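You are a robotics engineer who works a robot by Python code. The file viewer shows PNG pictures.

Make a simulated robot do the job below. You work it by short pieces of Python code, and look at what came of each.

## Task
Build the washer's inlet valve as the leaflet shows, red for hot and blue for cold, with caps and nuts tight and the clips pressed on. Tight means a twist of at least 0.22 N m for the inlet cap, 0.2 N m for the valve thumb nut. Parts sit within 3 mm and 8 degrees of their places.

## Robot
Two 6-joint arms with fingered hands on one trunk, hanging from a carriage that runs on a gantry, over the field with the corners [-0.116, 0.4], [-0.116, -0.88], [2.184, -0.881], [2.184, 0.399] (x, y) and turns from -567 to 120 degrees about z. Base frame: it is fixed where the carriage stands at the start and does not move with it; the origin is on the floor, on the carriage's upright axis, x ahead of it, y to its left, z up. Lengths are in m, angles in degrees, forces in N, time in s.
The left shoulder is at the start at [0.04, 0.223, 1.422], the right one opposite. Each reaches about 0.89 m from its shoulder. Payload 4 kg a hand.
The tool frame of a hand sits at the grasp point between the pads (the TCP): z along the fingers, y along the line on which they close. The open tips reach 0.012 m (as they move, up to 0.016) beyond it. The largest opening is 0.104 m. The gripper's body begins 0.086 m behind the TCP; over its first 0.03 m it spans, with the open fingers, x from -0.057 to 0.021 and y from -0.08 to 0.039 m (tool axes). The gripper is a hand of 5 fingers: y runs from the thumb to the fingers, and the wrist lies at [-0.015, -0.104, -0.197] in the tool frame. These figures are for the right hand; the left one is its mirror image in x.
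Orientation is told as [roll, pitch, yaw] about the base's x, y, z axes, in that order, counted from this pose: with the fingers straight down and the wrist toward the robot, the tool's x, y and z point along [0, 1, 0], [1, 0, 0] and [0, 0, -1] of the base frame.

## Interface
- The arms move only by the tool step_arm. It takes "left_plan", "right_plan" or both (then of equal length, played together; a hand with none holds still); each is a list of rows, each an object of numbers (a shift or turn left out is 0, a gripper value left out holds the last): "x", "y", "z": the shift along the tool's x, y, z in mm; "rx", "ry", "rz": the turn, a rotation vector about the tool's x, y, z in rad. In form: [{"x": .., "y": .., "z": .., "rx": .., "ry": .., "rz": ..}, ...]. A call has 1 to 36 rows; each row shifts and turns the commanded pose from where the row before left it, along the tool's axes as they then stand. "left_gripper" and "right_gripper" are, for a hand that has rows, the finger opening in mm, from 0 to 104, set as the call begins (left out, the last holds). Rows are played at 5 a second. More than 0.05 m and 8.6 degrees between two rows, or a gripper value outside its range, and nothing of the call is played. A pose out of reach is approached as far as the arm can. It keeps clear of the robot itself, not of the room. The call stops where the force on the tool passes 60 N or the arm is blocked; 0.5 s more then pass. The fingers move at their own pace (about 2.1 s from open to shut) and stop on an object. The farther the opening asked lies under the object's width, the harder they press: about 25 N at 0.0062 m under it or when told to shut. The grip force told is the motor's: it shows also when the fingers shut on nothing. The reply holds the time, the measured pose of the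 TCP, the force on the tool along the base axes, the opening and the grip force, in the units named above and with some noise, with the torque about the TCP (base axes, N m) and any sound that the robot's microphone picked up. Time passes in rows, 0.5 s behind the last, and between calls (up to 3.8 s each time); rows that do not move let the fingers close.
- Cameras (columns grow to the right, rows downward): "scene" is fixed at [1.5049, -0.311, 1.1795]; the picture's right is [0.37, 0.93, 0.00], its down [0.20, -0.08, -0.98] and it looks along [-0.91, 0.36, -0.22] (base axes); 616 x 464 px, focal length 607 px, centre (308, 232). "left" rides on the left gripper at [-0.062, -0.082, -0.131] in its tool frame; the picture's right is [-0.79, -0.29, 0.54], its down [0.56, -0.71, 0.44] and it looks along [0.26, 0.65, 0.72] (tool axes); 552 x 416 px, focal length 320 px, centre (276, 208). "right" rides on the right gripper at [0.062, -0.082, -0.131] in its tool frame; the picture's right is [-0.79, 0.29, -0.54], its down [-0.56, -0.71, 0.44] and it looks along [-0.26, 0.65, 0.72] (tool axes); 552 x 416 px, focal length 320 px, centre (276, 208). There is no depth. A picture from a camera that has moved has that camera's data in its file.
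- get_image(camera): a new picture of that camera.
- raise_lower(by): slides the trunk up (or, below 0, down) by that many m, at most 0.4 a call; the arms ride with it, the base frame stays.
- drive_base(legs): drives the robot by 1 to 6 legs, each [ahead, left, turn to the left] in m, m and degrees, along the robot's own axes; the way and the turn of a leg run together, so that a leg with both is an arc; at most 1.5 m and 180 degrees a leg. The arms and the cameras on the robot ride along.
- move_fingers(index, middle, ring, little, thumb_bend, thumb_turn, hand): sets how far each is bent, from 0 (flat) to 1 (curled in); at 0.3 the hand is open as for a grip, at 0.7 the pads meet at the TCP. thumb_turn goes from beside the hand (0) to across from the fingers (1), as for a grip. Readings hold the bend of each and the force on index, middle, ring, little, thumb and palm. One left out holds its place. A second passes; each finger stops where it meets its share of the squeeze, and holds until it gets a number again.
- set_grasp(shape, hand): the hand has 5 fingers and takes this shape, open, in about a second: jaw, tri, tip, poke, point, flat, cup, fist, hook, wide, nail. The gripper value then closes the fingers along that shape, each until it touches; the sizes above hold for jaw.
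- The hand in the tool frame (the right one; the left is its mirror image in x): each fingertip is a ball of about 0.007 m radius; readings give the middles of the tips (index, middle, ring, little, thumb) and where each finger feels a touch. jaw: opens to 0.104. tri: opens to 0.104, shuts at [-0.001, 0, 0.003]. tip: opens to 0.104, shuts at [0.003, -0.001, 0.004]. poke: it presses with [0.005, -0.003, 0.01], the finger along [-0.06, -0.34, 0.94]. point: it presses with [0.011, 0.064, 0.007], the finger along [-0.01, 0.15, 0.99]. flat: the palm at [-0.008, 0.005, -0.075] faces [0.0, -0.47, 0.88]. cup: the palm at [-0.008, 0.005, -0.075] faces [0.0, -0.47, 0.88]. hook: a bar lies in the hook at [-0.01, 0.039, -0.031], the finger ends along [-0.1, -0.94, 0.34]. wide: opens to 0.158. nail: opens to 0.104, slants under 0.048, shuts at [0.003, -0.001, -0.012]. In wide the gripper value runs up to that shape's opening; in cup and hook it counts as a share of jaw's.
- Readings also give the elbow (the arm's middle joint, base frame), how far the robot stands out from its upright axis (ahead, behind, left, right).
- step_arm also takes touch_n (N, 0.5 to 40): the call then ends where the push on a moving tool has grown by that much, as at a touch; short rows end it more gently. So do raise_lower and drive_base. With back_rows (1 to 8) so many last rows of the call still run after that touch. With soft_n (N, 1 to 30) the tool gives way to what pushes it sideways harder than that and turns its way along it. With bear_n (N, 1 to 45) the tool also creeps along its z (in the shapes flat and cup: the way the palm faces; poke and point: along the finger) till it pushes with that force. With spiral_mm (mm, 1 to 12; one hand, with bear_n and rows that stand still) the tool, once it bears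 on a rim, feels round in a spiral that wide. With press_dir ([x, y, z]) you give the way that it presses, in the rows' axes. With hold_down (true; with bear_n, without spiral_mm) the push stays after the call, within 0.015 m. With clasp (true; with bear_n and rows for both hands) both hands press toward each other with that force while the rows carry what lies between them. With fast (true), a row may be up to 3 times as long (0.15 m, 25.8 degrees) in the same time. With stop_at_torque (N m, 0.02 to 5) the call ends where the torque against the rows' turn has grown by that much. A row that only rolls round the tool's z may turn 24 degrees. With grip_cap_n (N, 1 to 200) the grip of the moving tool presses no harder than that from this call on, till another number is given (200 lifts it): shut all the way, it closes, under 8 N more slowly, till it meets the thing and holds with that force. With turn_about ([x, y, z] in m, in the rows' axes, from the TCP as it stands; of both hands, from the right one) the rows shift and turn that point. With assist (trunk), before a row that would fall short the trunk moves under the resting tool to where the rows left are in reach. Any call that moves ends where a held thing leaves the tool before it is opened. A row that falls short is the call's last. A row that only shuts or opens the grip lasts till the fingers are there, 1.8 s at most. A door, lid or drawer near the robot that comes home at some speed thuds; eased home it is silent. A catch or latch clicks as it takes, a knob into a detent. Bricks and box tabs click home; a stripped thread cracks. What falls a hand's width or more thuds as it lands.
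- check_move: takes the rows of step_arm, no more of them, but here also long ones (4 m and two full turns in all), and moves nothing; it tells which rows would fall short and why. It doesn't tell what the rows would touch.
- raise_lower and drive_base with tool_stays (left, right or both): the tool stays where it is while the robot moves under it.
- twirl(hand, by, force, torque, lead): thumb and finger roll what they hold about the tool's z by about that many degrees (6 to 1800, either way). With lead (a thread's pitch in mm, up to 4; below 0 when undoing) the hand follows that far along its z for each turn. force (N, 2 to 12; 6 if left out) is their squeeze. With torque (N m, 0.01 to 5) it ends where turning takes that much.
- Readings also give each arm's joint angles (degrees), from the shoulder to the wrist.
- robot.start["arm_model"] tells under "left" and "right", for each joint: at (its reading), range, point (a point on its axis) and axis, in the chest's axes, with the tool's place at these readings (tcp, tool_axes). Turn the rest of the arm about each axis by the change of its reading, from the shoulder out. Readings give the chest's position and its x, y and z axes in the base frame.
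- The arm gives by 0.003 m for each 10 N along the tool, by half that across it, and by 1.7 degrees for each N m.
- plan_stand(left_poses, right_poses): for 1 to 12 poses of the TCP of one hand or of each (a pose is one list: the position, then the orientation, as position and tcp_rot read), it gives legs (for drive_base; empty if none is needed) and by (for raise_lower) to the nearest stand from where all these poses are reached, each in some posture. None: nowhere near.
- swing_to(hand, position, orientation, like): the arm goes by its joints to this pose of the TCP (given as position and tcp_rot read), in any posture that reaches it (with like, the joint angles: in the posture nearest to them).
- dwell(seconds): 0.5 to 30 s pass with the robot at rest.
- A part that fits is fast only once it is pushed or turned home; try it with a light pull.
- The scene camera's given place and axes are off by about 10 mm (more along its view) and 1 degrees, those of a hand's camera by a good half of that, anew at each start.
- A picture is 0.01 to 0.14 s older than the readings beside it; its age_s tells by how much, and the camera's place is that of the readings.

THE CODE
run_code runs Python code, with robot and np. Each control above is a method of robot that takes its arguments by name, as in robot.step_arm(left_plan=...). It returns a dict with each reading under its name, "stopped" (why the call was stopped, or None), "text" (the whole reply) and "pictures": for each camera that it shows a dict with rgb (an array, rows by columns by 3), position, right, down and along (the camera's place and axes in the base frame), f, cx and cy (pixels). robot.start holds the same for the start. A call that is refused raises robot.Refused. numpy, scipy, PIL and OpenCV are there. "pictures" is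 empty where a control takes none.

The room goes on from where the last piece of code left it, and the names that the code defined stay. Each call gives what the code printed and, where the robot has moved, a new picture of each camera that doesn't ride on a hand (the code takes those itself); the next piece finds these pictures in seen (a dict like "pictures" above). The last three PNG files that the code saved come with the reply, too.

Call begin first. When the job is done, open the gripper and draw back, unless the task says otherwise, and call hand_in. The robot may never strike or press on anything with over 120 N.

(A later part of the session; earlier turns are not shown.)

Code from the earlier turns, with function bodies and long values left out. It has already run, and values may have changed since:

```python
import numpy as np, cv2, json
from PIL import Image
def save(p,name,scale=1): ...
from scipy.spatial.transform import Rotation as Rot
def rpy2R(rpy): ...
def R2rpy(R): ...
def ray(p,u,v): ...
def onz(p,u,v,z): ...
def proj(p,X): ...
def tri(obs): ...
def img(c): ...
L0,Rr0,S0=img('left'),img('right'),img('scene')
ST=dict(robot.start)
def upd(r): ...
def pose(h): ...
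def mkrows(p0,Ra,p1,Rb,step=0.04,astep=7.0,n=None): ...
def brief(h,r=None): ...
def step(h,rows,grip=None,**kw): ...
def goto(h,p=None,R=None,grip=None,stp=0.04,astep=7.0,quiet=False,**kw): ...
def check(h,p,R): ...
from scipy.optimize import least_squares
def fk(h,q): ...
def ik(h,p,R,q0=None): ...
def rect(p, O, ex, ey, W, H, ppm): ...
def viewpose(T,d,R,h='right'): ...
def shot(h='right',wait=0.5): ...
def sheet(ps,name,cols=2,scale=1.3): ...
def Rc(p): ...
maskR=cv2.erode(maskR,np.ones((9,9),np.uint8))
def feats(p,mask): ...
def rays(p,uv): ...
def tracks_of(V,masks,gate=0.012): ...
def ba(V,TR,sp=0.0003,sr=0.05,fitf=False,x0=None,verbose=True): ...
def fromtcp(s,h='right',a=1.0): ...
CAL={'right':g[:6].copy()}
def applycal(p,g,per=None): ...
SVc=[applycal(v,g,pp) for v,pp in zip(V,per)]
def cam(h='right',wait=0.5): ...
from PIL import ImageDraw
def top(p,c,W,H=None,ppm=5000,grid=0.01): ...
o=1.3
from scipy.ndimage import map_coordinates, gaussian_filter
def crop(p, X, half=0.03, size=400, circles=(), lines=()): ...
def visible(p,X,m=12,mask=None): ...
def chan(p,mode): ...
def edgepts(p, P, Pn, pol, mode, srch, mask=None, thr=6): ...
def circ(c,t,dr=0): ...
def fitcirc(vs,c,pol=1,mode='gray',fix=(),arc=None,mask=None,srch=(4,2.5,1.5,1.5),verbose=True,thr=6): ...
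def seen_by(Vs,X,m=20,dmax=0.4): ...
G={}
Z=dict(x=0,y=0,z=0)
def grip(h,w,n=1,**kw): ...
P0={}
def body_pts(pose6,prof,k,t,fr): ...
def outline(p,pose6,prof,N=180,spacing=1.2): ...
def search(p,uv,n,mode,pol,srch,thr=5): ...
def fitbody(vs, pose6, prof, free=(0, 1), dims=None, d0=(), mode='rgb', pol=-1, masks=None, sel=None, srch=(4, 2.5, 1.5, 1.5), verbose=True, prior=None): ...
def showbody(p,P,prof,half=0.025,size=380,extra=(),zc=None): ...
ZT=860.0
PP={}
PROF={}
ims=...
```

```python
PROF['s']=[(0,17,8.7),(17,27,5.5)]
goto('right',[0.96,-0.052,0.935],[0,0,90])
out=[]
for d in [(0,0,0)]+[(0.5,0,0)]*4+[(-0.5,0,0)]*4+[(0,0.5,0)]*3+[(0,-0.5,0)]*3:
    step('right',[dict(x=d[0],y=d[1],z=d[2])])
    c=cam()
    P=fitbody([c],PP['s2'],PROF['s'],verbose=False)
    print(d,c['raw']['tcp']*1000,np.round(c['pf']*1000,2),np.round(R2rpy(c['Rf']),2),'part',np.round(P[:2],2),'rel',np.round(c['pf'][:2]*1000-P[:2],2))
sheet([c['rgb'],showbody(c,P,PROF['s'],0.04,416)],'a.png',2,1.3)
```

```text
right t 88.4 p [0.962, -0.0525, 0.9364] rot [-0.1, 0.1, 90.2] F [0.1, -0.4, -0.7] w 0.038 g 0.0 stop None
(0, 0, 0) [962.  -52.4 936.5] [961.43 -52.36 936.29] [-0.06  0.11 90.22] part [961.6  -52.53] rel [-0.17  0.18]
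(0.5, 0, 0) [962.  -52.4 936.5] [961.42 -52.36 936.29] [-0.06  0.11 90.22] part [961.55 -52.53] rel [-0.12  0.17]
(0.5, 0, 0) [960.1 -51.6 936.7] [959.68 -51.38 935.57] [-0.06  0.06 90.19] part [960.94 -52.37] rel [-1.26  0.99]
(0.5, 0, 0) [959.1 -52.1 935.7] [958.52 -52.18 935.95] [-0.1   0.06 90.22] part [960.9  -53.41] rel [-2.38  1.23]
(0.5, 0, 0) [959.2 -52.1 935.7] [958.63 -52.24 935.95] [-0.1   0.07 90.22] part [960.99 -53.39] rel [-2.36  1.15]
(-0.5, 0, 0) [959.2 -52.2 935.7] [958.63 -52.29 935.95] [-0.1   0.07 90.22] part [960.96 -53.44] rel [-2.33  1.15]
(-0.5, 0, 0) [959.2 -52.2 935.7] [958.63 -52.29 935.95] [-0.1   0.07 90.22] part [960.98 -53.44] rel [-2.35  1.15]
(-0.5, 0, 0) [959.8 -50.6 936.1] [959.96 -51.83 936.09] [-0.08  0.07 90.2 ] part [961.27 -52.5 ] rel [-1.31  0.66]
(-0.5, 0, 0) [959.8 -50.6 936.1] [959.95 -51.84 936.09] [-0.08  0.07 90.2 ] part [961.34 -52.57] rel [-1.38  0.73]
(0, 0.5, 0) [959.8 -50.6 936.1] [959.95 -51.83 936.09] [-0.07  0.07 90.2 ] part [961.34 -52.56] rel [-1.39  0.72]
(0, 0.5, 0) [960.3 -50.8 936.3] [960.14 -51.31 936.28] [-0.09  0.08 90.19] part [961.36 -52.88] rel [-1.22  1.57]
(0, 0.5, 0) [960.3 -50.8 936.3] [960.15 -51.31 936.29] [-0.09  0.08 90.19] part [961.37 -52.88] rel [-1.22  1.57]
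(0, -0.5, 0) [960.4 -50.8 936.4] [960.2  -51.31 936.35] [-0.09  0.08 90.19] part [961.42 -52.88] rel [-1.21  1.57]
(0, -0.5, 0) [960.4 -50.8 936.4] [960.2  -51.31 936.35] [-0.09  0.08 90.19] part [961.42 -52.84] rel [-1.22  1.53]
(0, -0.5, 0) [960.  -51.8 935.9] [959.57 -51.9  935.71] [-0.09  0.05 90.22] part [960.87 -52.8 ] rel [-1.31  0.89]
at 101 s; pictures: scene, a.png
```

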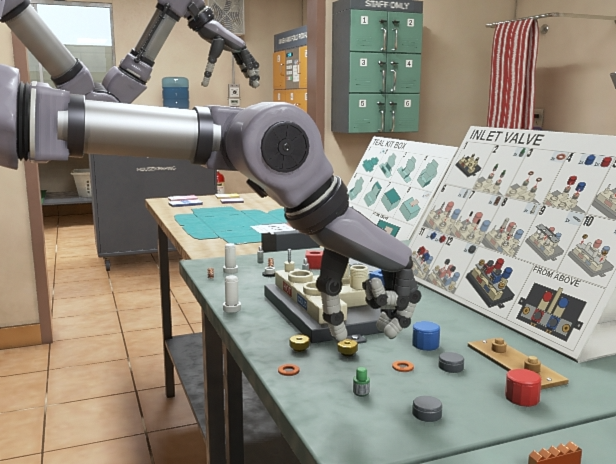

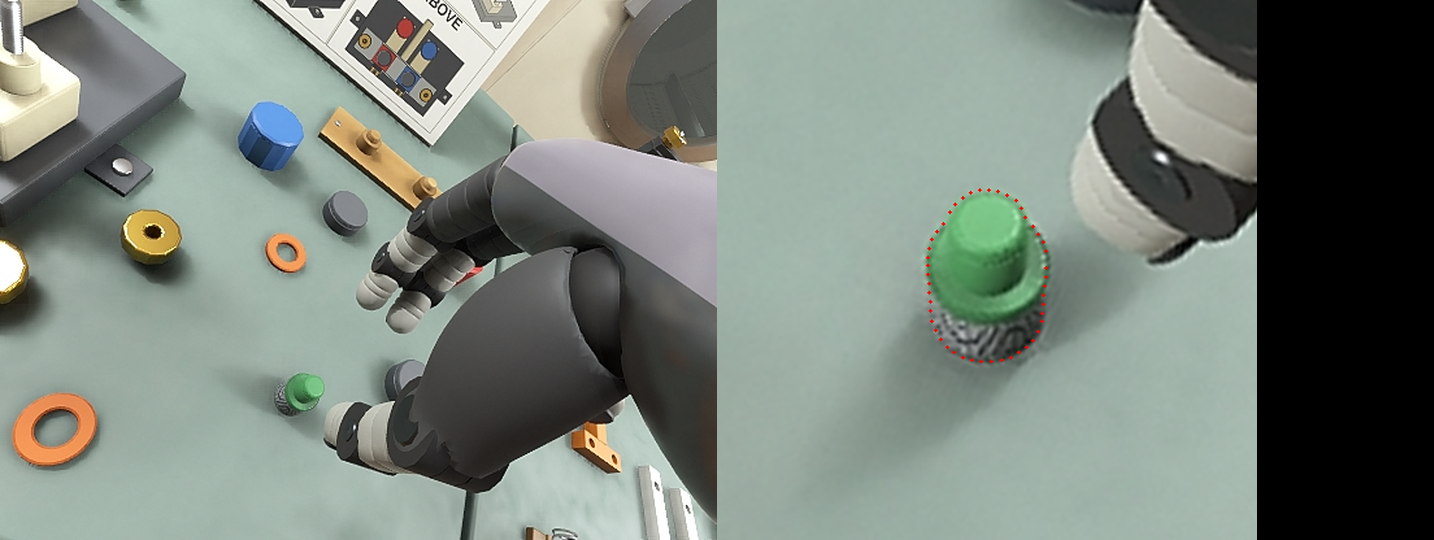

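```python
def move(h,d,n=None,stp=15,grip=None,pad=0,**kw):
    d=np.array(d,float);R=pose(h)[1];v=R.T@d
    n=n or max(1,int(np.ceil(np.linalg.norm(d)/stp)))
    return step(h,[dict(x=float(v[0]/n),y=float(v[1]/n),z=float(v[2]/n))]*n+[Z]*pad,grip,**kw)
def tipsof(h,r=None): return np.array((r or ST)[h+'_fingertips'])*1000
def fingermask(c,h='right',rad=9.5,extra=0):
    # mask out fingers: capsules from each tip back toward the knuckles
    m=np.full((416,552),255,np.uint8);T=c.get('tips',tipsof(h));sx=1 if h=='right' else -1
    for i,t in enumerate(T):
        if t[2]<-30: continue
        back=np.array([0,-0.25 if i==4 else 0.25,-1.0])
        if ST[h+'_shape']=='nail': back=np.array([0,-0.9 if i==4 else 0.9,-1.0])
        back/=np.linalg.norm(back)
        for s in range(0,50,3):
            X=c['pf']+c['Rf']@(t+back*s)/1000;uv=proj(c,X);dep=(X-c['position'])@c['along']
            cv2.circle(m,(int(uv[0]),int(uv[1])),int((rad-1.5+extra+min(s,25)*0.12)/1000*c['f']/dep),0,-1)
    return m
def align(h,meas,tol=0.45,tolz=0.6,maxit=6,gain=0.85,quiet=False):
    for i in range(maxit+1):
        c=cam(h);c['tips']=tipsof(h);e=meas(c)
        if not quiet: print('  err',np.round(e,2),'F',ST[h+'_ft_force'])
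        if (np.hypot(e[0],e[1])<tol and abs(e[2])<tolz) or i==maxit: return c,e
        if np.linalg.norm(e)>8: print('too large');return c,e
        d=e*gain
        if abs(e[2])<tolz*0.6: d[2]=0
        move(h,d)
def pickmeas(key,prof,off,ztcp,mode='rgb'):
    def f(c):
        P=fitbody([c],PP[key],prof,masks=fingermask(c,c['h']),verbose=False,mode=mode);f.P=P
        des=np.r_[P[:2]-(c['Rf']@np.r_[off,0])[:2],ztcp]
        return des-c['pf']*1000
    return f
grip('right',26,2)
m=pickmeas('s2',PROF['s'],(-1.8,1.0),ZT+28.5)
c=cam();e=m(c);print(e)
move('right',e+[0,0,14])
c=cam();e=m(c);print(e)
move('right',e,stp=5)
c,e=align('right',m)
print(tipsof('right'),m.P)
mk=fingermask(c);ov=c['rgb'].copy();ov[mk==0]=ov[mk==0]//2+np.array([0,0,100],np.uint8)
sheet([ov,showbody(c,m.P,PROF['s'],0.03,416)],'a.png',2,1.3)
```

```text
[ -0.5507  -1.9118 -47.1433]
Traceback (most recent call last):
  File "code24", line 38, in <module>
    c=cam();e=m(c);print(e)
              ~^^^
  File "code24", line 30, in f
    P=fitbody([c],PP[key],prof,masks=fingermask(c,c['h']),verbose=False,mode=mode);f.P=P
  File "code21", line 54, in fitbody
    s=least_squares(res,np.r_[P[free],d],loss='cauchy',f_scale=0.4);P[free]=s.x[:len(free)];d=s.x[len(free):]
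  File "code21", line 53, in res
    return np.concatenate(e)
           ~~~~~~~~~~~~~~^^^
ValueError: need at least one array to concatenate
at 104 s; pictures: scene
```

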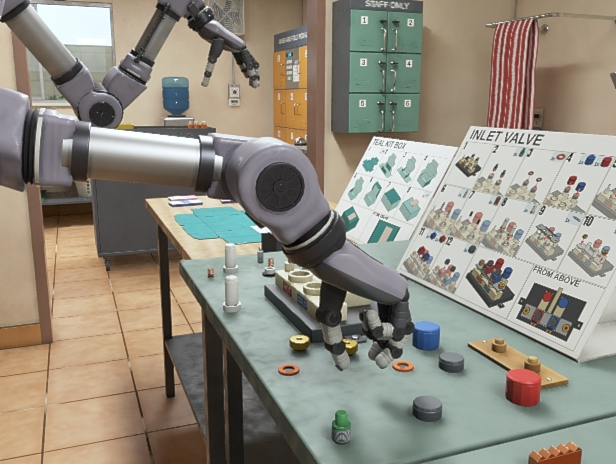

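```python
print(ST['text'])
S1=img('scene');c=cam(wait=0)
print(onz(S1,342,441,0.865),onz(S0,361,391,0.865))
sheet([c['rgb'],cv2.resize(S1['rgb'][256:464,230:506],None,fx=2,fy=2,interpolation=cv2.INTER_CUBIC)],'a.png',2,1.4)
```

```text
t: 104.5
left_position: [0.0888, 0.0286, 1.2076]
left_tcp_rot: [0.0, -0.1, 89.4]
left_ft_force: [0.3, 0.7, 0.5]
left_mean force: [0.14, -0.13, 0.03]
left_wrist_torque: [-0.02, -0.04, -0.04]
left_width: 0.1038
left_gripper_force: 0.0
left_shape: jaw
left_bend: [0.3, 0.3, 0.3, 0.3, 0.3, 0.98]
left_finger forces: [0.0, 0.0, 0.0, 0.0, 0.0, 0.0]
left_fingertips: [[-0.0107, 0.0577, 0.0026], [0.009, 0.0587, 0.0034], [0.0306, 0.059, -0.0003], [0.0548, 0.0557, -0.0183], [-0.0005, -0.0596, 0.0026]]
left_joint angles: [29.6, 18.0, 0.0, 120.4, 19.3, -111.5, 9.7]
left_elbow: [0.0909, -0.2683, 1.1532]
right_position: [0.9587, -0.0538, 0.9038]
right_tcp_rot: [-0.1, 0.1, 90.2]
right_ft_force: [0.6, -0.2, -0.4]
right_mean force: [-0.21, -0.06, -0.28]
right_wrist_torque: [0.01, 0.01, 0.01]
right_width: 0.0268
right_gripper_force: 0.0
right_shape: tri
right_bend: [0.6, 0.6, 0.95, 0.96, 0.6, 1.0]
right_finger forces: [0.1, 0.0, 0.1, 0.0, 0.0, 0.0]
right_fingertips: [[0.0061, 0.0203, 0.0034], [-0.0102, 0.0196, 0.0042], [-0.0261, -0.0065, -0.0563], [-0.0415, -0.0099, -0.0616], [0.0003, -0.0211, 0.0031]]
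right_joint angles: [-4.9, 42.5, 0.0, 86.3, 45.6, -45.4, -4.7]
right_elbow: [0.8761, -0.4537, 1.1657]
trunk travel left (down, up): [-0.675, 0.125]
robot x, y, heading: [0.4178, -0.4978, 89.7]
stands out: [0.6, 0.094, 0.398, 0.597]
chest position: [0.4185, -0.4993, 1.4227]
chest axes: [[0.011, 0.9999, 0.0], [-0.9999, 0.011, 0.0], [0.0, 0.0, 1.0]]
[ 1.0413 -0.0921  0.865 ] [ 0.9592 -0.0312  0.865 ]
at 104 s; pictures: a.png
```

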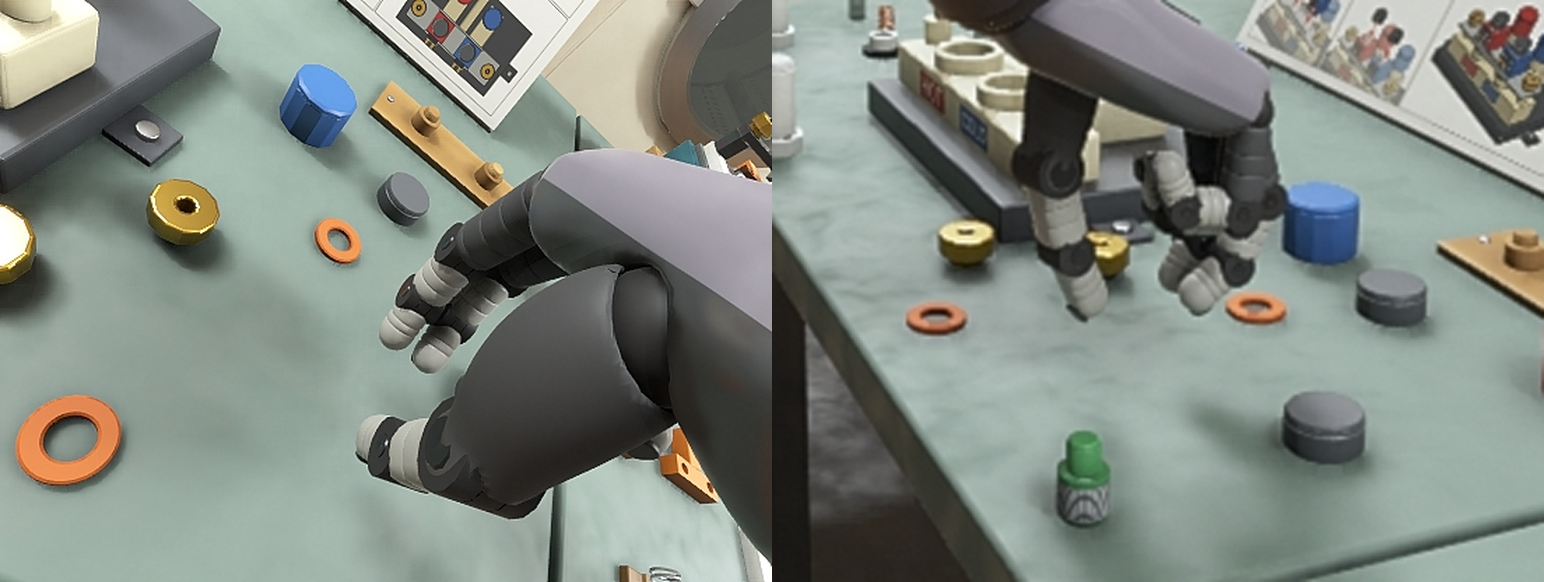

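```python
move('right',[0,0,45])
goto('right',[1.04,-0.09,0.955],[0,0,90])
c1=cam();print(ST['right_joint angles'])
sheet([c1['rgb'],top(c1,(1.045,-0.112,0.86),0.08,ppm=5200)],'a.png',2,1.4)
```

```text
right t 106.5 p [1.0394, -0.0887, 0.9537] rot [0.5, -0.2, 89.8] F [-0.6, -0.3, 0.7] w 0.0268 g 0.0 stop None
[-14.7, 62.0, 0.0, 86.0, 67.6, -36.5, -6.7]
at 107 s; pictures: scene, a.png
```

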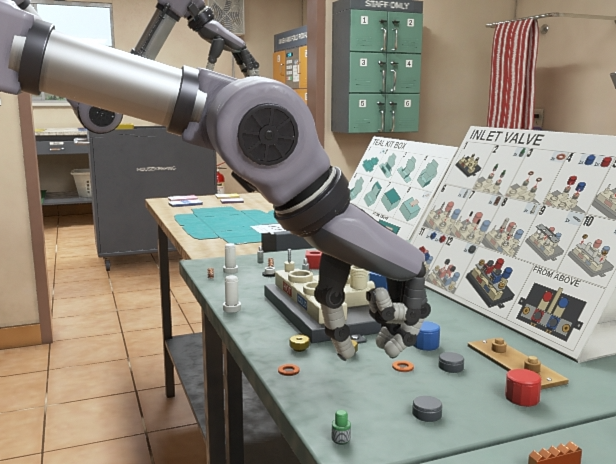

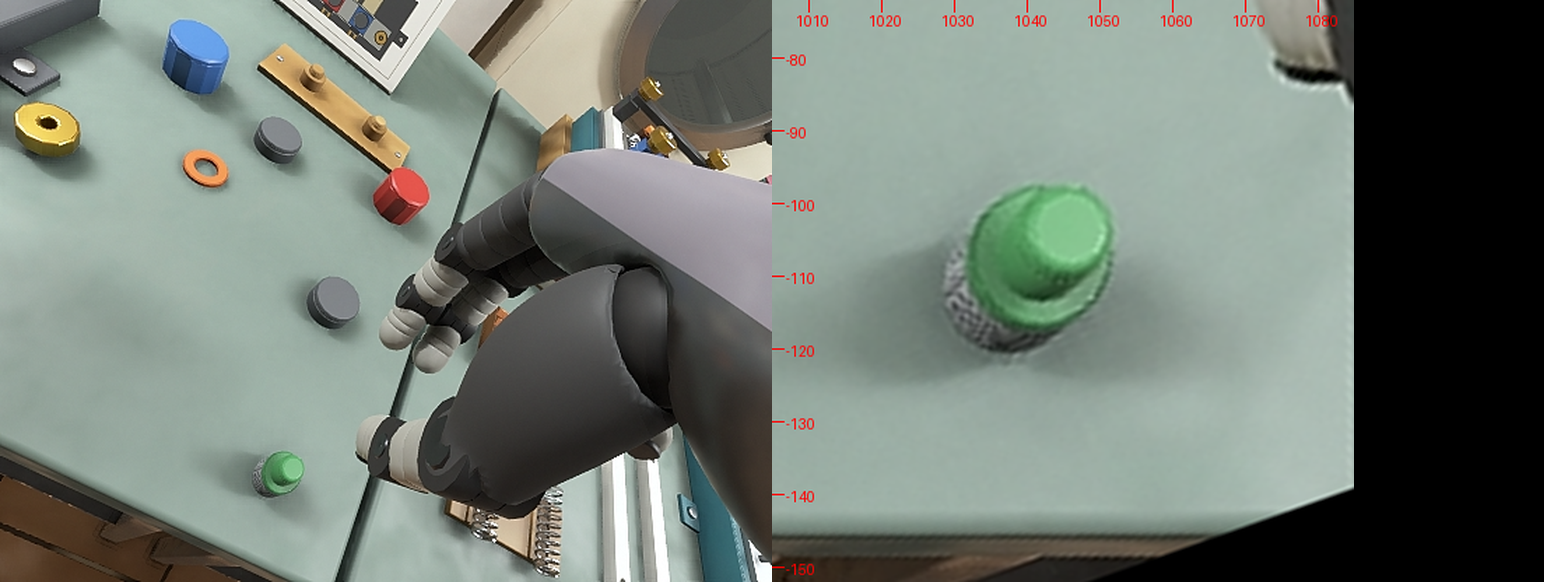

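```python
PP['s2']=fitbody([c1],(1037,-111.7,ZT),PROF['s'])
m=pickmeas('s2',PROF['s'],(-1.8,1.0),ZT+28.5)
goto('right',np.r_[PP['s2'][:2]+[-1.8,-1],ZT+60]/1000,[0,0,90])
c=cam();e=m(c);print(e,m.P);assert np.hypot(*e[:2])<5
move('right',e+[0,0,12])
c=cam();e=m(c);print(e,m.P);assert np.hypot(*e[:2])<5
move('right',e,stp=5)
c,e=align('right',m)
print(tipsof('right'),m.P)
mk=fingermask(c);ov=c['rgb'].copy();ov[mk==0]=ov[mk==0]//2+np.array([0,0,100],np.uint8)
sheet([ov,showbody(c,m.P,PROF['s'],0.03,416)],'a.png',2,1.3)
```

```text
pose [1036.98 -111.73  860.      0.      0.  ] dims [] views 1 n 76 med 0.31
right t 107.8 p [1.0376, -0.1105, 0.921] rot [-0.1, 0.0, 90.3] F [-0.3, 0.2, 0.6] w 0.0268 g 0.1 stop None
[ -0.3017  -0.6958 -31.9388] [1038.8007 -110.6504  860.        0.        0.    ]
[ -0.1683   0.4223 -11.8438] [1038.1421 -110.8701  860.        0.        0.    ]
  err [ 0.75 -0.12  0.77] F [-0.2, -0.3, 0.4]
  err [-0.08  0.58 -0.73] F [-0.1, 1.0, 0.4]
  err [-0.05  0.55 -0.66] F [0.0, 0.4, -0.4]
  err [-0.39 -0.44  0.39] F [-0.4, -0.3, 0.5]
  err [ 0.46 -0.45  0.13] F [0.5, -0.1, -0.2]
  err [ 0.54 -0.35  0.15] F [0.8, -0.1, 0.6]
  err [-0.44  0.01  0.07] F [-0.7, -1.0, -0.6]
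[[  6.1  20.3   3.4]
 [-10.2  19.6   4.2]
 [-26.1  -6.5 -56.3]
 [-41.5  -9.9 -61.6]
 [  0.3 -21.1   3.1]] [1038.9122 -112.1356  860.        0.        0.    ]
at 117 s; pictures: scene, a.png
```

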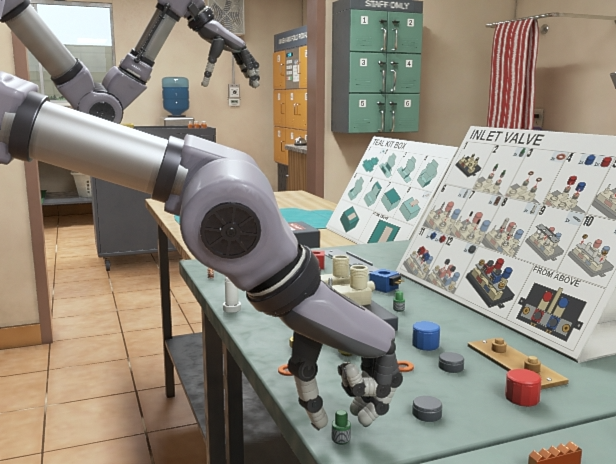

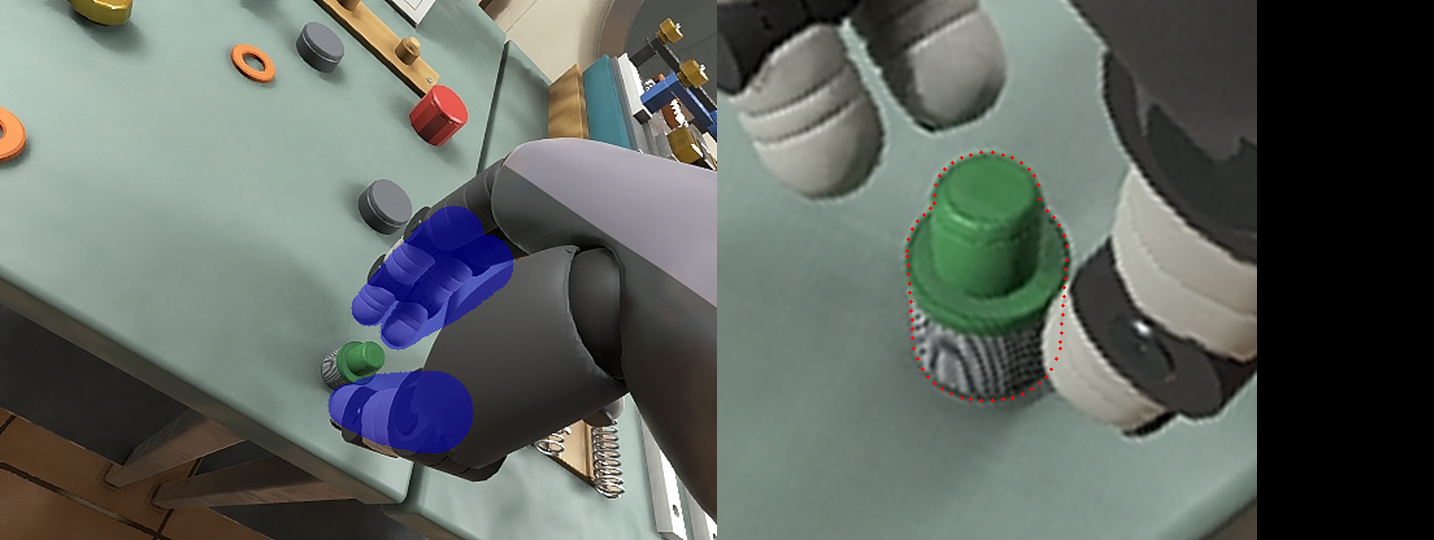

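```python
def hand(h):
    print(h,'w',ST[h+'_width'],'g',ST[h+'_gripper_force'],'ff',ST[h+'_finger forces'],'tips',np.round(tipsof(h)[[0,1,4]],1).tolist(),'F',ST[h+'_ft_force'],'stop',ST['stopped'],[l for l in ST['text'].split('\n') if 'touch' in l or 'sound' in l or 'short' in l])
Pb=m.P.copy();cb=c
r=grip('right',0,3,grip_cap_n=6);hand('right')
c=cam();P=fitbody([c],Pb,PROF['s'],masks=fingermask(c))
a=showbody(c,P,PROF['s'],0.03,416)
move('right',[0,0,25],stp=8);hand('right')
c2=cam()
def totool(c,P):
    ax=Rot.from_rotvec(np.radians([P[3],P[4],0])).as_matrix()[:,2]
    return c['Rf'].T@(P[:3]-c['pf']*1000),c['Rf'].T@ax
def toworld(c,T):
    ax=c['Rf']@T[1];rv=np.cross([0,0,1],ax);rv=rv/(np.linalg.norm(rv)+1e-12)*np.degrees(np.arccos(np.clip(ax[2],-1,1)))
    return np.r_[c['pf']*1000+c['Rf']@T[0],rv[:2]]
T=totool(c,P);print(T)
P2=fitbody([c2],toworld(c2,T),PROF['s'],masks=fingermask(c2),free=(0,1,3,4),prior=(3,3,1,5,5));print(totool(c2,P2))
sheet([a,showbody(c2,P2,PROF['s'],0.03,416)],'a.png',2,1.5)
```

```text
right w 0.0043 g 5.8 ff [2.6, 3.9, 0.1, 0.0, 6.4, 0.1] tips [[4.7, 10.2, 4.7], [-10.0, 7.9, 5.3], [-0.6, -10.6, 2.6]] F [0.4, 0.0, 0.9] stop None ['right_touch: [[0.004, 0.005, 0.0029], [-0.0068, 0.0065, 0.0124], -, -, [0.0007, -0.0049, 0.005]]']
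pose [1037.47 -112.56  860.      0.      0.  ] dims [] views 1 n 38 med 0.38
right w 0.0051 g 6.4 ff [3.2, 3.5, 0.0, 0.0, 5.3, 0.1] tips [[4.7, 10.2, 4.7], [-10.0, 5.4, 4.6], [-0.6, -10.6, 2.6]] F [-1.1, 0.4, 0.3] stop None ['right_touch: [[0.0037, 0.0061, 0.004], [-0.0049, 0.0029, 0.0049], -, -, [0.0009, -0.0049, 0.0028]]']
(array([-0.8803,  0.0622, 28.0962]), array([-0.0011, -0.0008, -1.    ]))
pose [1036.93 -112.04  885.57    2.72   -2.51] dims [] views 1 n 45 med 0.24
(array([ 0.4124,  0.6939, 28.0966]), array([ 0.0419, -0.0473, -0.9981]))
at 121 s; pictures: scene, a.png
```

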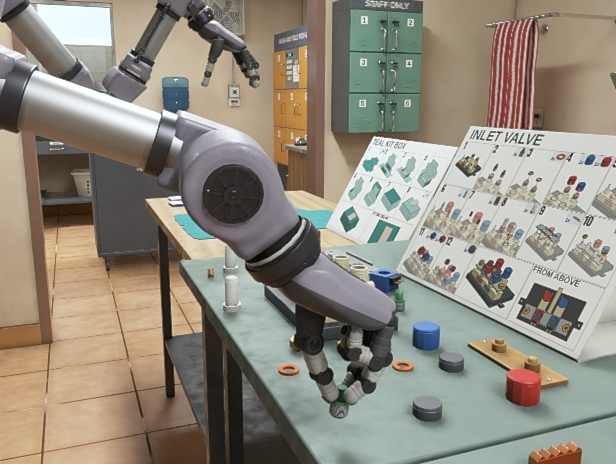

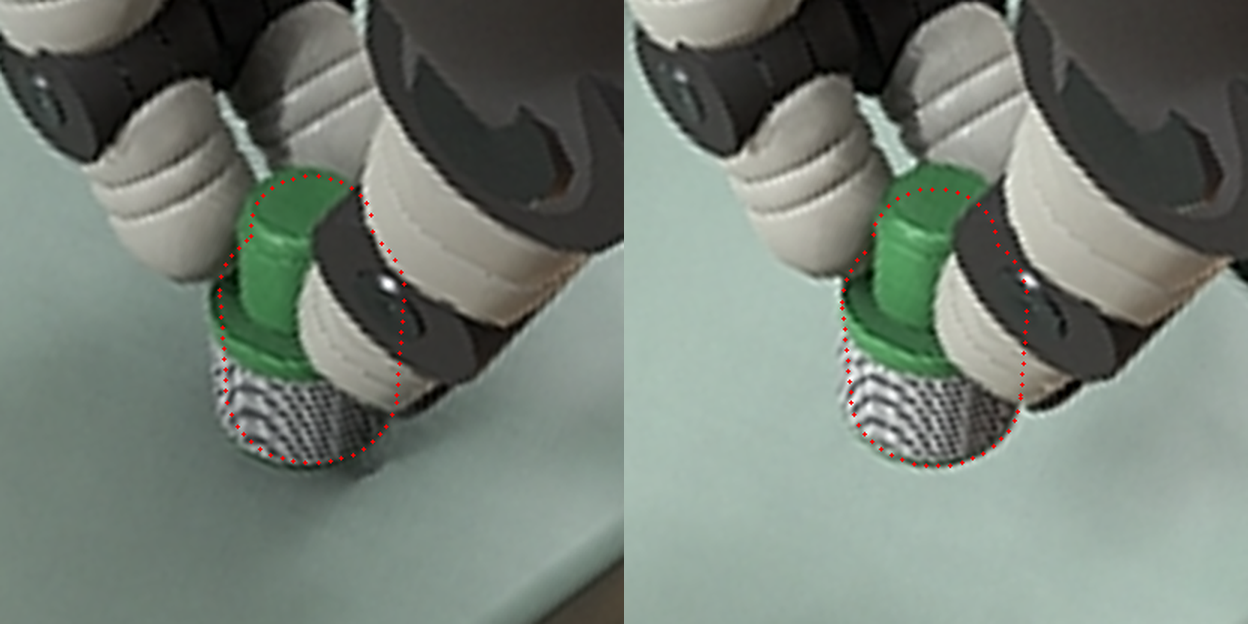

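```python
pts=[((722,922),(881.2,-108.1,862.5)),((1007,913),(920.4,22.8,862.5)),((1066,812),(871.5,84.8,885.5)),((1308,938),(1033.8,104.2,885)),((1128,892),(940.4,77.1,872)),((1068,1003),(1025.1,-9.8,872.5)),((852,641),(677.3,49.7,933.9)),((898,668),(741.4,49.7,933.9)),((752,684),(677.4,-17.3,913.9)),((790,714),(741.3,-17.3,913.9)),((723,624),(629,-17.5,941)),((826,697),(790,-17.5,941)),((998,731),(739.8,119.7,887))]
uv=np.array([a for a,b in pts])/2.5;XX=np.array([b for a,b in pts])/1000
s=least_squares(lambda g:np.r_[(proj(applycal(S0,g),XX)-uv).ravel(),g[3:]/0.02],np.zeros(6),loss='soft_l1');gs=s.x;print(np.degrees(gs[:3]),gs[3:]*1000,np.round(s.fun,1))
def fitcam(p,g,bodies,circles=(),prior=None,g0=None,srch=(2.5,1.5,1.5),verbose=True,mask=None):
    g=np.array(g,float);g0=g.copy() if g0 is None else g0
    for sr in srch:
        q=applycal(p,g);XS=[];MS=[];NS=[]
        for P,prof,mode in bodies:
            P=np.array(list(P)+[0]*(5-len(P)),float);S=outline(q,P,prof)
            m,ok=search(q,S[:,5:7],S[:,3:5],mode,-1,sr)
            XS.append(body_pts(P,prof,S[:,0].astype(int),S[:,1],S[:,2])[ok]);MS.append(m[ok]);NS.append(S[ok,3:5])
        for cc,pol,mode in circles:
            t=np.linspace(0,2*np.pi,48,endpoint=False);X=circ(cc,t);u=proj(q,X);tg=proj(q,circ(cc,t+1e-3))-u
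            n=np.c_[tg[:,1],-tg[:,0]];n/=np.linalg.norm(n,axis=1)[:,None];n*=np.sign(((u-u.mean(0))*n).sum(1))[:,None]
            m,ok=search(q,u,n,mode,pol,sr);XS.append(X[ok]);MS.append(m[ok]);NS.append(n[ok])
        X=np.concatenate(XS);M=np.concatenate(MS);N=np.concatenate(NS)
        if mask is not None:
            ok=(M[:,0]>2)&(M[:,0]<550)&(M[:,1]>2)&(M[:,1]<414);ok[ok]=mask[M[ok,1].astype(int),M[ok,0].astype(int)]>0;X,M,N=X[ok],M[ok],N[ok]
        s=least_squares(lambda x:np.r_[((proj(applycal(p,x/1000),X)-M)*N).sum(1),(x/1000-g0)/np.array(prior)*0.6],g*1000,loss='cauchy',f_scale=0.5);g=s.x/1000
    if verbose: print(np.round(np.degrees(g[:3]),3),np.round(g[3:]*1000,2),'n',len(X),'med',np.median(np.abs(s.fun)))
    return g
bod=[(PP['capB'],[(0,25.5,17.3)],'blue'),(PP['capR'],[(0,25.5,17.3)],'red'),(PP['clip1'],[(0,12,14.7)],'rgb'),(PP['clip2'],[(0,12,14.7)],'rgb'),((881.2,-108.1,860),[(0,2.6,12.85)],'red'),((920.4,22.8,860),[(0,2.6,12.85)],'red'),(PP['s1'],PROF['s'],'rgb'),((960.7,-52.2,860),PROF['s'],'rgb')]
cir=[(G[k],1,'gray') for k in('inH','inC','wH','wC')]
gs=fitcam(S0,gs,bod,cir,prior=[.03]*3+[.02]*3,g0=np.zeros(6))
CAL['scene']=gs
def scene(n=1):
    ps=[img('scene') for _ in range(n)];p=applycal(ps[0],CAL['scene'])
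    if n>1: p['rgb']=np.mean([q['rgb'] for q in ps],0).round().astype(np.uint8)
    return p
Sc=scene(3);S0c=applycal(S0,gs)
sheet([showbody(Sc,P2,PROF['s'],0.03,416),showbody(S0c,PP['s1'],PROF['s'],0.03,416),crop(S0c,G['inH'][:3],0.05,416,[G['inH'],G['inC'],G['wH']])],'a.png',3,1.2)
```

```text
[ 0.0688 -0.5637  0.126 ] [-12.8141   5.2691 -12.0817] [ 0.6  0.2  0.1 -0.6 -0.1  0.9  0.3  0.1  0.  -0.1 -0.4  0.3 -0.   0.5 -0.4  0.1 -0.2  0.3  0.2  0.   0.4 -0.2 -0.8 -2.3  0.2 -0.3 -0.6  0.3 -0.6]
[ 0.192 -0.417 -0.287] [-15.63   7.51  -9.59] n 665 med 0.25221979895395163
at 121 s; pictures: a.png
```

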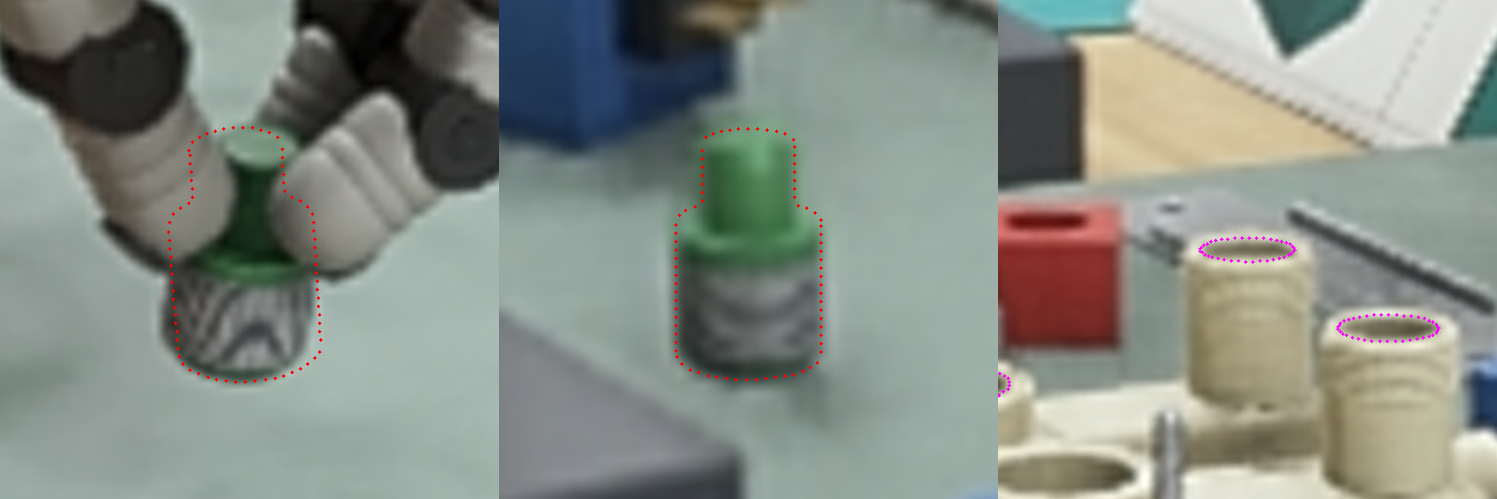

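```python
def fmask(v,c,h='right',rad=8.0):
    H,W=v['rgb'].shape[:2];m=np.full((H,W),255,np.uint8);T=c['tips']
    for i,t in enumerate(T):
        if t[2]<-30: continue
        sl=(-0.45 if i==4 else 0.8) if c['shape']!='nail' else (-1.2 if i==4 else 1.2)
        back=np.array([0,sl,-1.0]);back/=np.linalg.norm(back)
        for s in range(0,36,2):
            X=c['pf']+c['Rf']@(t+back*s)/1000;uv=proj(v,X);dep=(X-v['position'])@v['along']
            cv2.circle(m,(int(uv[0]*4-2),int(uv[1]*4-2)),int(4*(rad+min(s,25)*0.1)/1000*v['f']/dep),0,-1,shift=2)
    return m
_cam=cam
def cam(h='right',wait=0.5):
    c=_cam(h,wait);c['tips']=tipsof(h);c['shape']=ST[h+'_shape'];return c
c2=cam();Sc=scene(3)
P3=fitbody([c2,Sc],(1037,-113,885.5,-6,0),PROF['s'],masks=[fmask(c2,c2),fmask(Sc,c2)],free=(0,1,2,3,4),srch=(3,2.5,1.5,1.5,1.5));T=totool(c2,P3);print(T)
sheet([showbody(Sc,P3,PROF['s'],0.03,416),showbody(c2,P3,PROF['s'],0.03,416)],'a.png',3,1.2)
```

```text
pose [1035.89 -112.51  887.08    8.36    8.68] dims [] views 2 n 76 med 0.26
(array([ 1.4005,  0.162 , 26.5931]), array([-0.1518, -0.1456, -0.9776]))
at 121 s; pictures: scene, a.png
```

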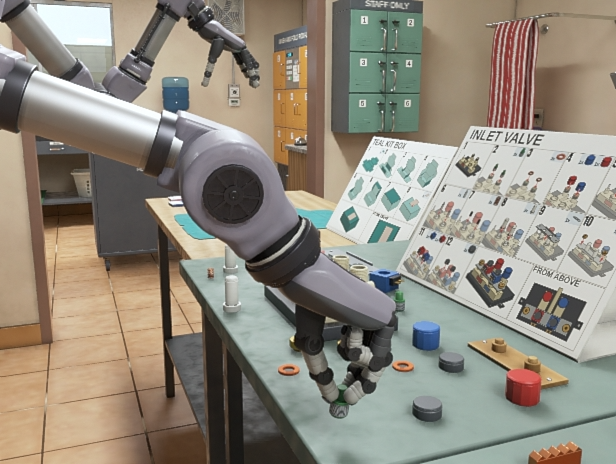

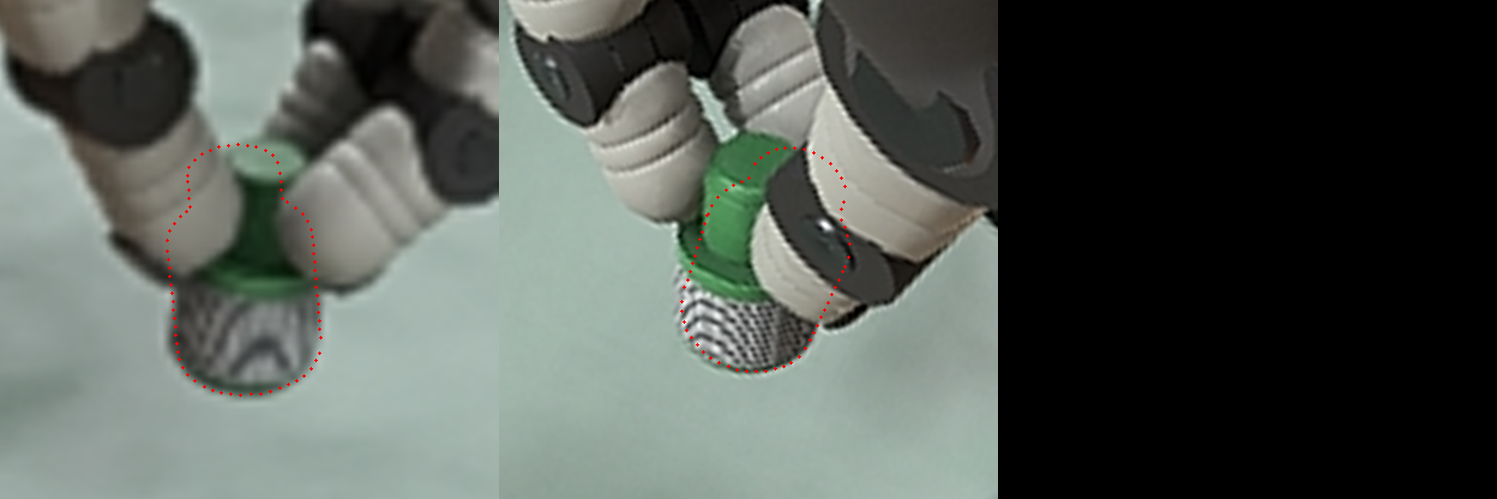

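```python
def fmask(v,c,which=(4,),rad=7.5):
    H,W=v['rgb'].shape[:2];m=np.full((H,W),255,np.uint8);T=c['tips']
    for i in which:
        t=T[i]
        if t[2]<-30: continue
        sl=(-0.5 if i==4 else 0.9) if c['shape']!='nail' else (-1.2 if i==4 else 1.2)
        back=np.array([0,sl,-1.0]);back/=np.linalg.norm(back)
        for s in range(0,40,2):
            X=c['pf']+c['Rf']@(t+back*s)/1000;uv=proj(v,X);dep=(X-v['position'])@v['along']
            cv2.circle(m,(int(uv[0]*4-2),int(uv[1]*4-2)),int(4*(rad+min(s,20)*0.14)/1000*v['f']/dep),0,-1,shift=2)
    return m
def uncrop(p,X,half,size,u,v):
    X=np.array(X,float);a=X-p['position'];a/=np.linalg.norm(a);r=np.cross(a,[0,0,1.]);r/=np.linalg.norm(r);dn=np.cross(a,r)
    return proj(p,X+r*(u/size-0.5)*2*half+dn*(v/size-0.5)*2*half)
def dim(p,m):
    q=dict(p);a=p['rgb'].copy();a[m==0]=(a[m==0]*0.7+np.array([0,0,70])).astype(np.uint8);q['rgb']=a;return q
mh,ms=fmask(c2,c2),fmask(Sc,c2,(1,4))
for init in [(1037,-113.5,885.5,-7,0),(1036.5,-113,886,-5,-3)]:
    P3=fitbody([c2,Sc],init,PROF['s'],masks=[mh,ms],free=(0,1,2,3,4),srch=(2,1.5,1.5,1.2),prior=(2,2,1,5,5));T=totool(c2,P3);print(T)
sheet([showbody(dim(Sc,ms),P3,PROF['s'],0.022,500),showbody(dim(c2,mh),P3,PROF['s'],0.022,500)],'a.png',2,1.2)
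```

```text
pose [1035.73 -113.5   886.39   -6.85    4.79] dims [] views 2 n 124 med 0.38
(array([ 1.5719, -0.8223, 27.2851]), array([-0.0859,  0.1188, -0.9892]))
pose [1035.42 -113.22  886.5    -5.67    5.38] dims [] views 2 n 125 med 0.33
(array([ 1.8742, -0.5449, 27.17  ]), array([-0.096 ,  0.0982, -0.9905]))
at 121 s; pictures: a.png
```

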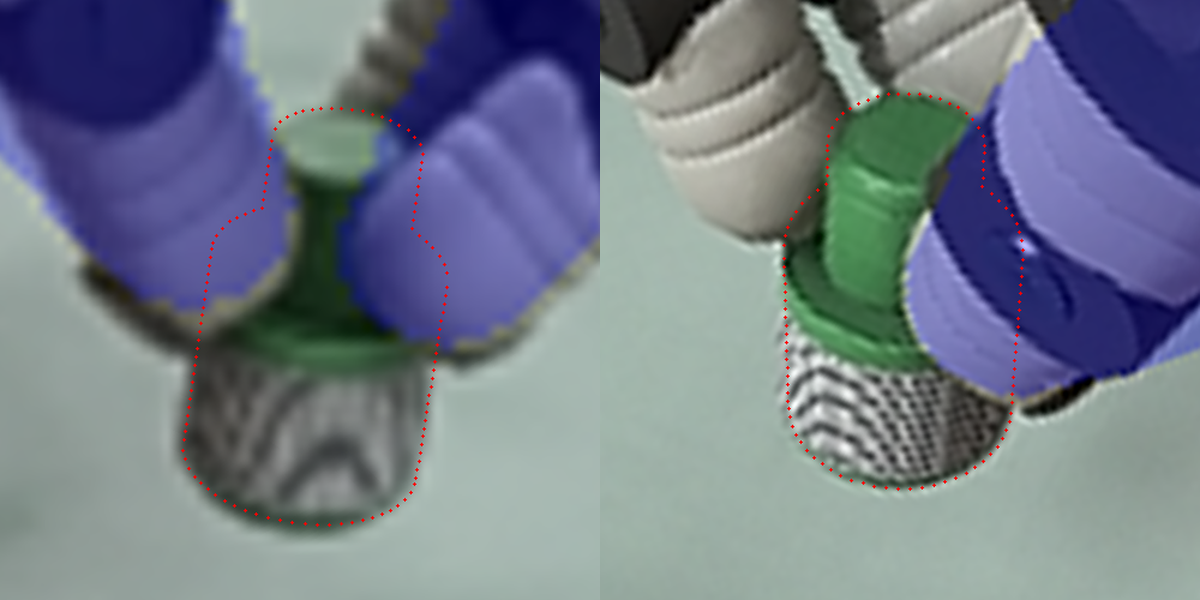

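```python
T=totool(c2,np.array([1035.6,-113.4,886.4,-6.3,5.0]))
def upright(T,yaw):
    R=rpy2R([0,0,yaw]);a=R@T[1];rv=np.cross(a,[0,0,1.]);s=np.linalg.norm(rv)
    return Rot.from_rotvec(rv/(s+1e-12)*np.arcsin(min(1,s))).as_matrix()@R
def tcpfor(T,R,X): return (np.array(X,float)-R@T[0])/1000
palm=np.array([(330,150),(375,112),(400,100),(552,120),(552,416),(490,330),(390,395),(300,385),(300,300),(325,260)])
def fullmask(c,P=None,prof=None,grow=2):
    m=fmask(c,c,(0,1,4),8.5)
    pl=palm.copy()
    if c['h']=='left': pl[:,0]=552-pl[:,0]
    cv2.fillPoly(m,[pl],0)
    if P is not None:
        S=outline(c,P,prof);k=np.zeros_like(m);cv2.fillPoly(k,[cv2.convexHull(S[:,5:7].astype(np.int32))],255)
        m[cv2.dilate(k,np.ones((2*grow+1,2*grow+1),np.uint8))>0]=0
    return m
def shifted(c,g):
    q=applycal(c,g);Rd=Rc(q)@Rc(c).T
    q['Rf']=Rd@c['Rf'];q['pf']=q['position']+Rd@(c['pf']-c['position']);return q
def locate(c,circles,bodies=(),mask=None,srch=(3,2,1.5,1.5),verbose=False):
    cs=[x for x in circles if visible(c,x[0][:3],-5)];bs=[b for b in bodies if visible(c,np.array(b[0][:3])/1000,0)]
    g=fitcam(c,np.zeros(6),bs,cs,prior=[np.radians(0.06)]*3+[0.0006]*3,srch=srch,mask=mask,verbose=verbose)
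    q=shifted(c,g);q['corr']=(q['pf']-c['pf'])*1000
    return q
Rp=upright(T,90);print(R2rpy(Rp))
move('right',[0,0,90])
goto('right',tcpfor(T,Rp,[677.35,49.7,975]),Rp)
goto('right',tcpfor(T,Rp,[677.35,49.7,944]),Rp,stp=0.015)
hand('right')
c=cam();Sc=scene(2);Pw=toworld(c,T);mk=fullmask(c,Pw,PROF['s'])
CIR=[(G[k],1,'gray') for k in('inH','inC','wH','wC')]
q=locate(c,CIR,mask=mk,verbose=True);print(q['corr']);Pw=toworld(q,T);print(Pw)
sheet([dim(c,mk)['rgb'],showbody(q,Pw,PROF['s'],0.03,416,[G['inH']],5),showbody(Sc,Pw,PROF['s'],0.03,416,[G['inH']],5)],'a.png',3,1.1)
```

```text
[-5.166  -6.265  90.2829]
right t 125.6 p [0.68, 0.0492, 1.0039] rot [-5.6, -6.3, 90.2] F [0.9, -0.3, -0.3] w 0.0036 g 4.4 stop None
right t 126.7 p [0.6747, 0.0476, 0.9677] rot [-5.5, -6.3, 90.2] F [-0.2, -0.2, 0.9] w 0.0032 g 4.2 stop None
right w 0.0032 g 4.2 ff [3.2, 2.0, 0.0, 0.0, 3.5, 0.1] tips [[4.7, 10.2, 4.7], [-10.0, 5.4, 4.6], [0.8, -9.8, 2.9]] F [-0.2, -0.2, 0.9] stop None ['right_touch: [[0.003, 0.0059, 0.0037], [-0.0059, 0.0039, 0.0036], -, -, [-0.0003, -0.0047, 0.0036]]']
[ 0.01  -0.001  0.002] [-0.03 -0.9   0.25] n 24 med 0.2933899960917502
[-0.5282  0.7732  0.2463]
[674.4437  50.4015 940.8498   0.2699  -0.5914]
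at 127 s; pictures: scene, a.png
```

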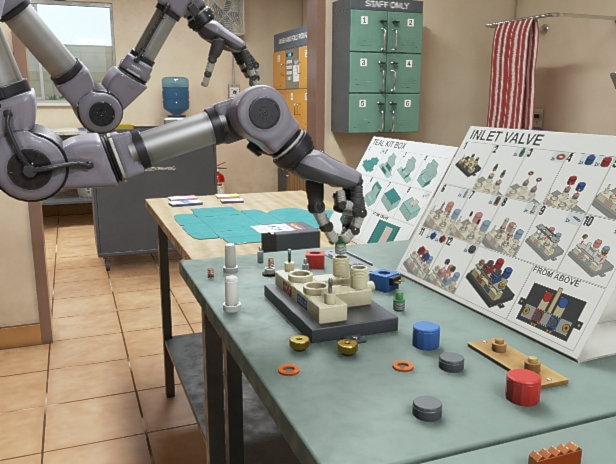

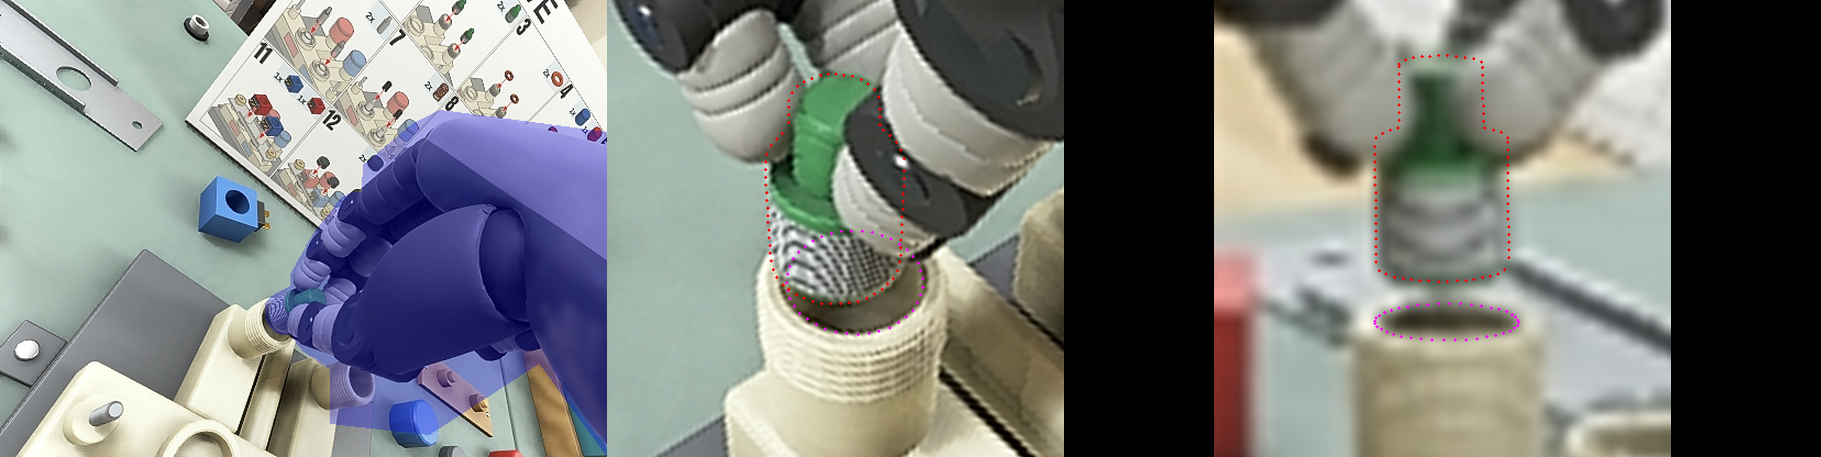

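```python
palm=np.array([(330,170),(375,112),(400,100),(552,120),(552,416),(490,310),(385,355),(310,335),(300,300),(325,260)])
def placemeas(T,prof,X,circles,bodies=(),refit=None):
    def f(c):
        Pw=toworld(c,T);mk=fullmask(c,Pw,prof,1)
        q=locate(c,circles,bodies,mask=mk);Pw=toworld(q,T)
        if refit:
            Pw=fitbody([q],Pw,prof,masks=fmask(q,q),free=(0,1),srch=(2,1.5,1.2),verbose=False,mode=refit)
        f.q,f.P=q,Pw
        return np.array(X,float)-Pw[:3]
    return f
def view2(q,P,prof,circles=(),half=0.025,zc=5,name='a.png'):
    Sc=scene(2);sheet([showbody(q,P,prof,half,500,circles,zc),showbody(Sc,P,prof,half,500,circles,zc)],name,2,1)
m=placemeas(T,PROF['s'],[677.35,49.7,936.5],CIR,refit='rgb')
c,e=align('right',m,tol=0.4,tolz=0.8)
print(m.q['corr'],totool(m.q,m.P),T);hand('right')
view2(m.q,m.P,PROF['s'],[G['inH']])
```

```text
err [ 0.99 -0.94 -3.35] F [-0.2, 0.7, 1.1]
  err [ 0.64 -0.37  0.6 ] F [-0.5, -0.3, -0.3]
  err [-0.41  0.35 -0.52] F [-0.9, -0.8, 0.4]
  err [ 0.89 -0.55  0.21] F [0.0, 0.5, -0.1]
  err [ 0.91 -0.46  0.21] F [0.1, -0.2, -0.3]
  err [-1.14 -0.56  1.14] F [-1.0, 0.0, -0.9]
  err [ 0.27  2.   -0.65] F [0.3, -0.3, -0.5]
[ 0.0342 -0.0242 -0.1234] (array([ 0.8156, -0.5497, 27.3709]), array([-0.0801,  0.1034, -0.9913])) (array([ 1.6984, -0.7249, 27.2738]), array([-0.0895,  0.1091, -0.99  ]))
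right w 0.0046 g 4.3 ff [3.0, 2.2, 0.1, 0.0, 3.4, 0.0] tips [[4.7, 10.2, 4.7], [-10.0, 5.4, 4.6], [-0.3, -10.7, 1.6]] F [0.3, -0.3, -0.5] stop None ['right_touch: [[0.0045, 0.006, 0.0042], [-0.0055, 0.004, 0.0045], -, -, [0.0, -0.0048, 0.0033]]']
at 133 s; pictures: scene, a.png
```

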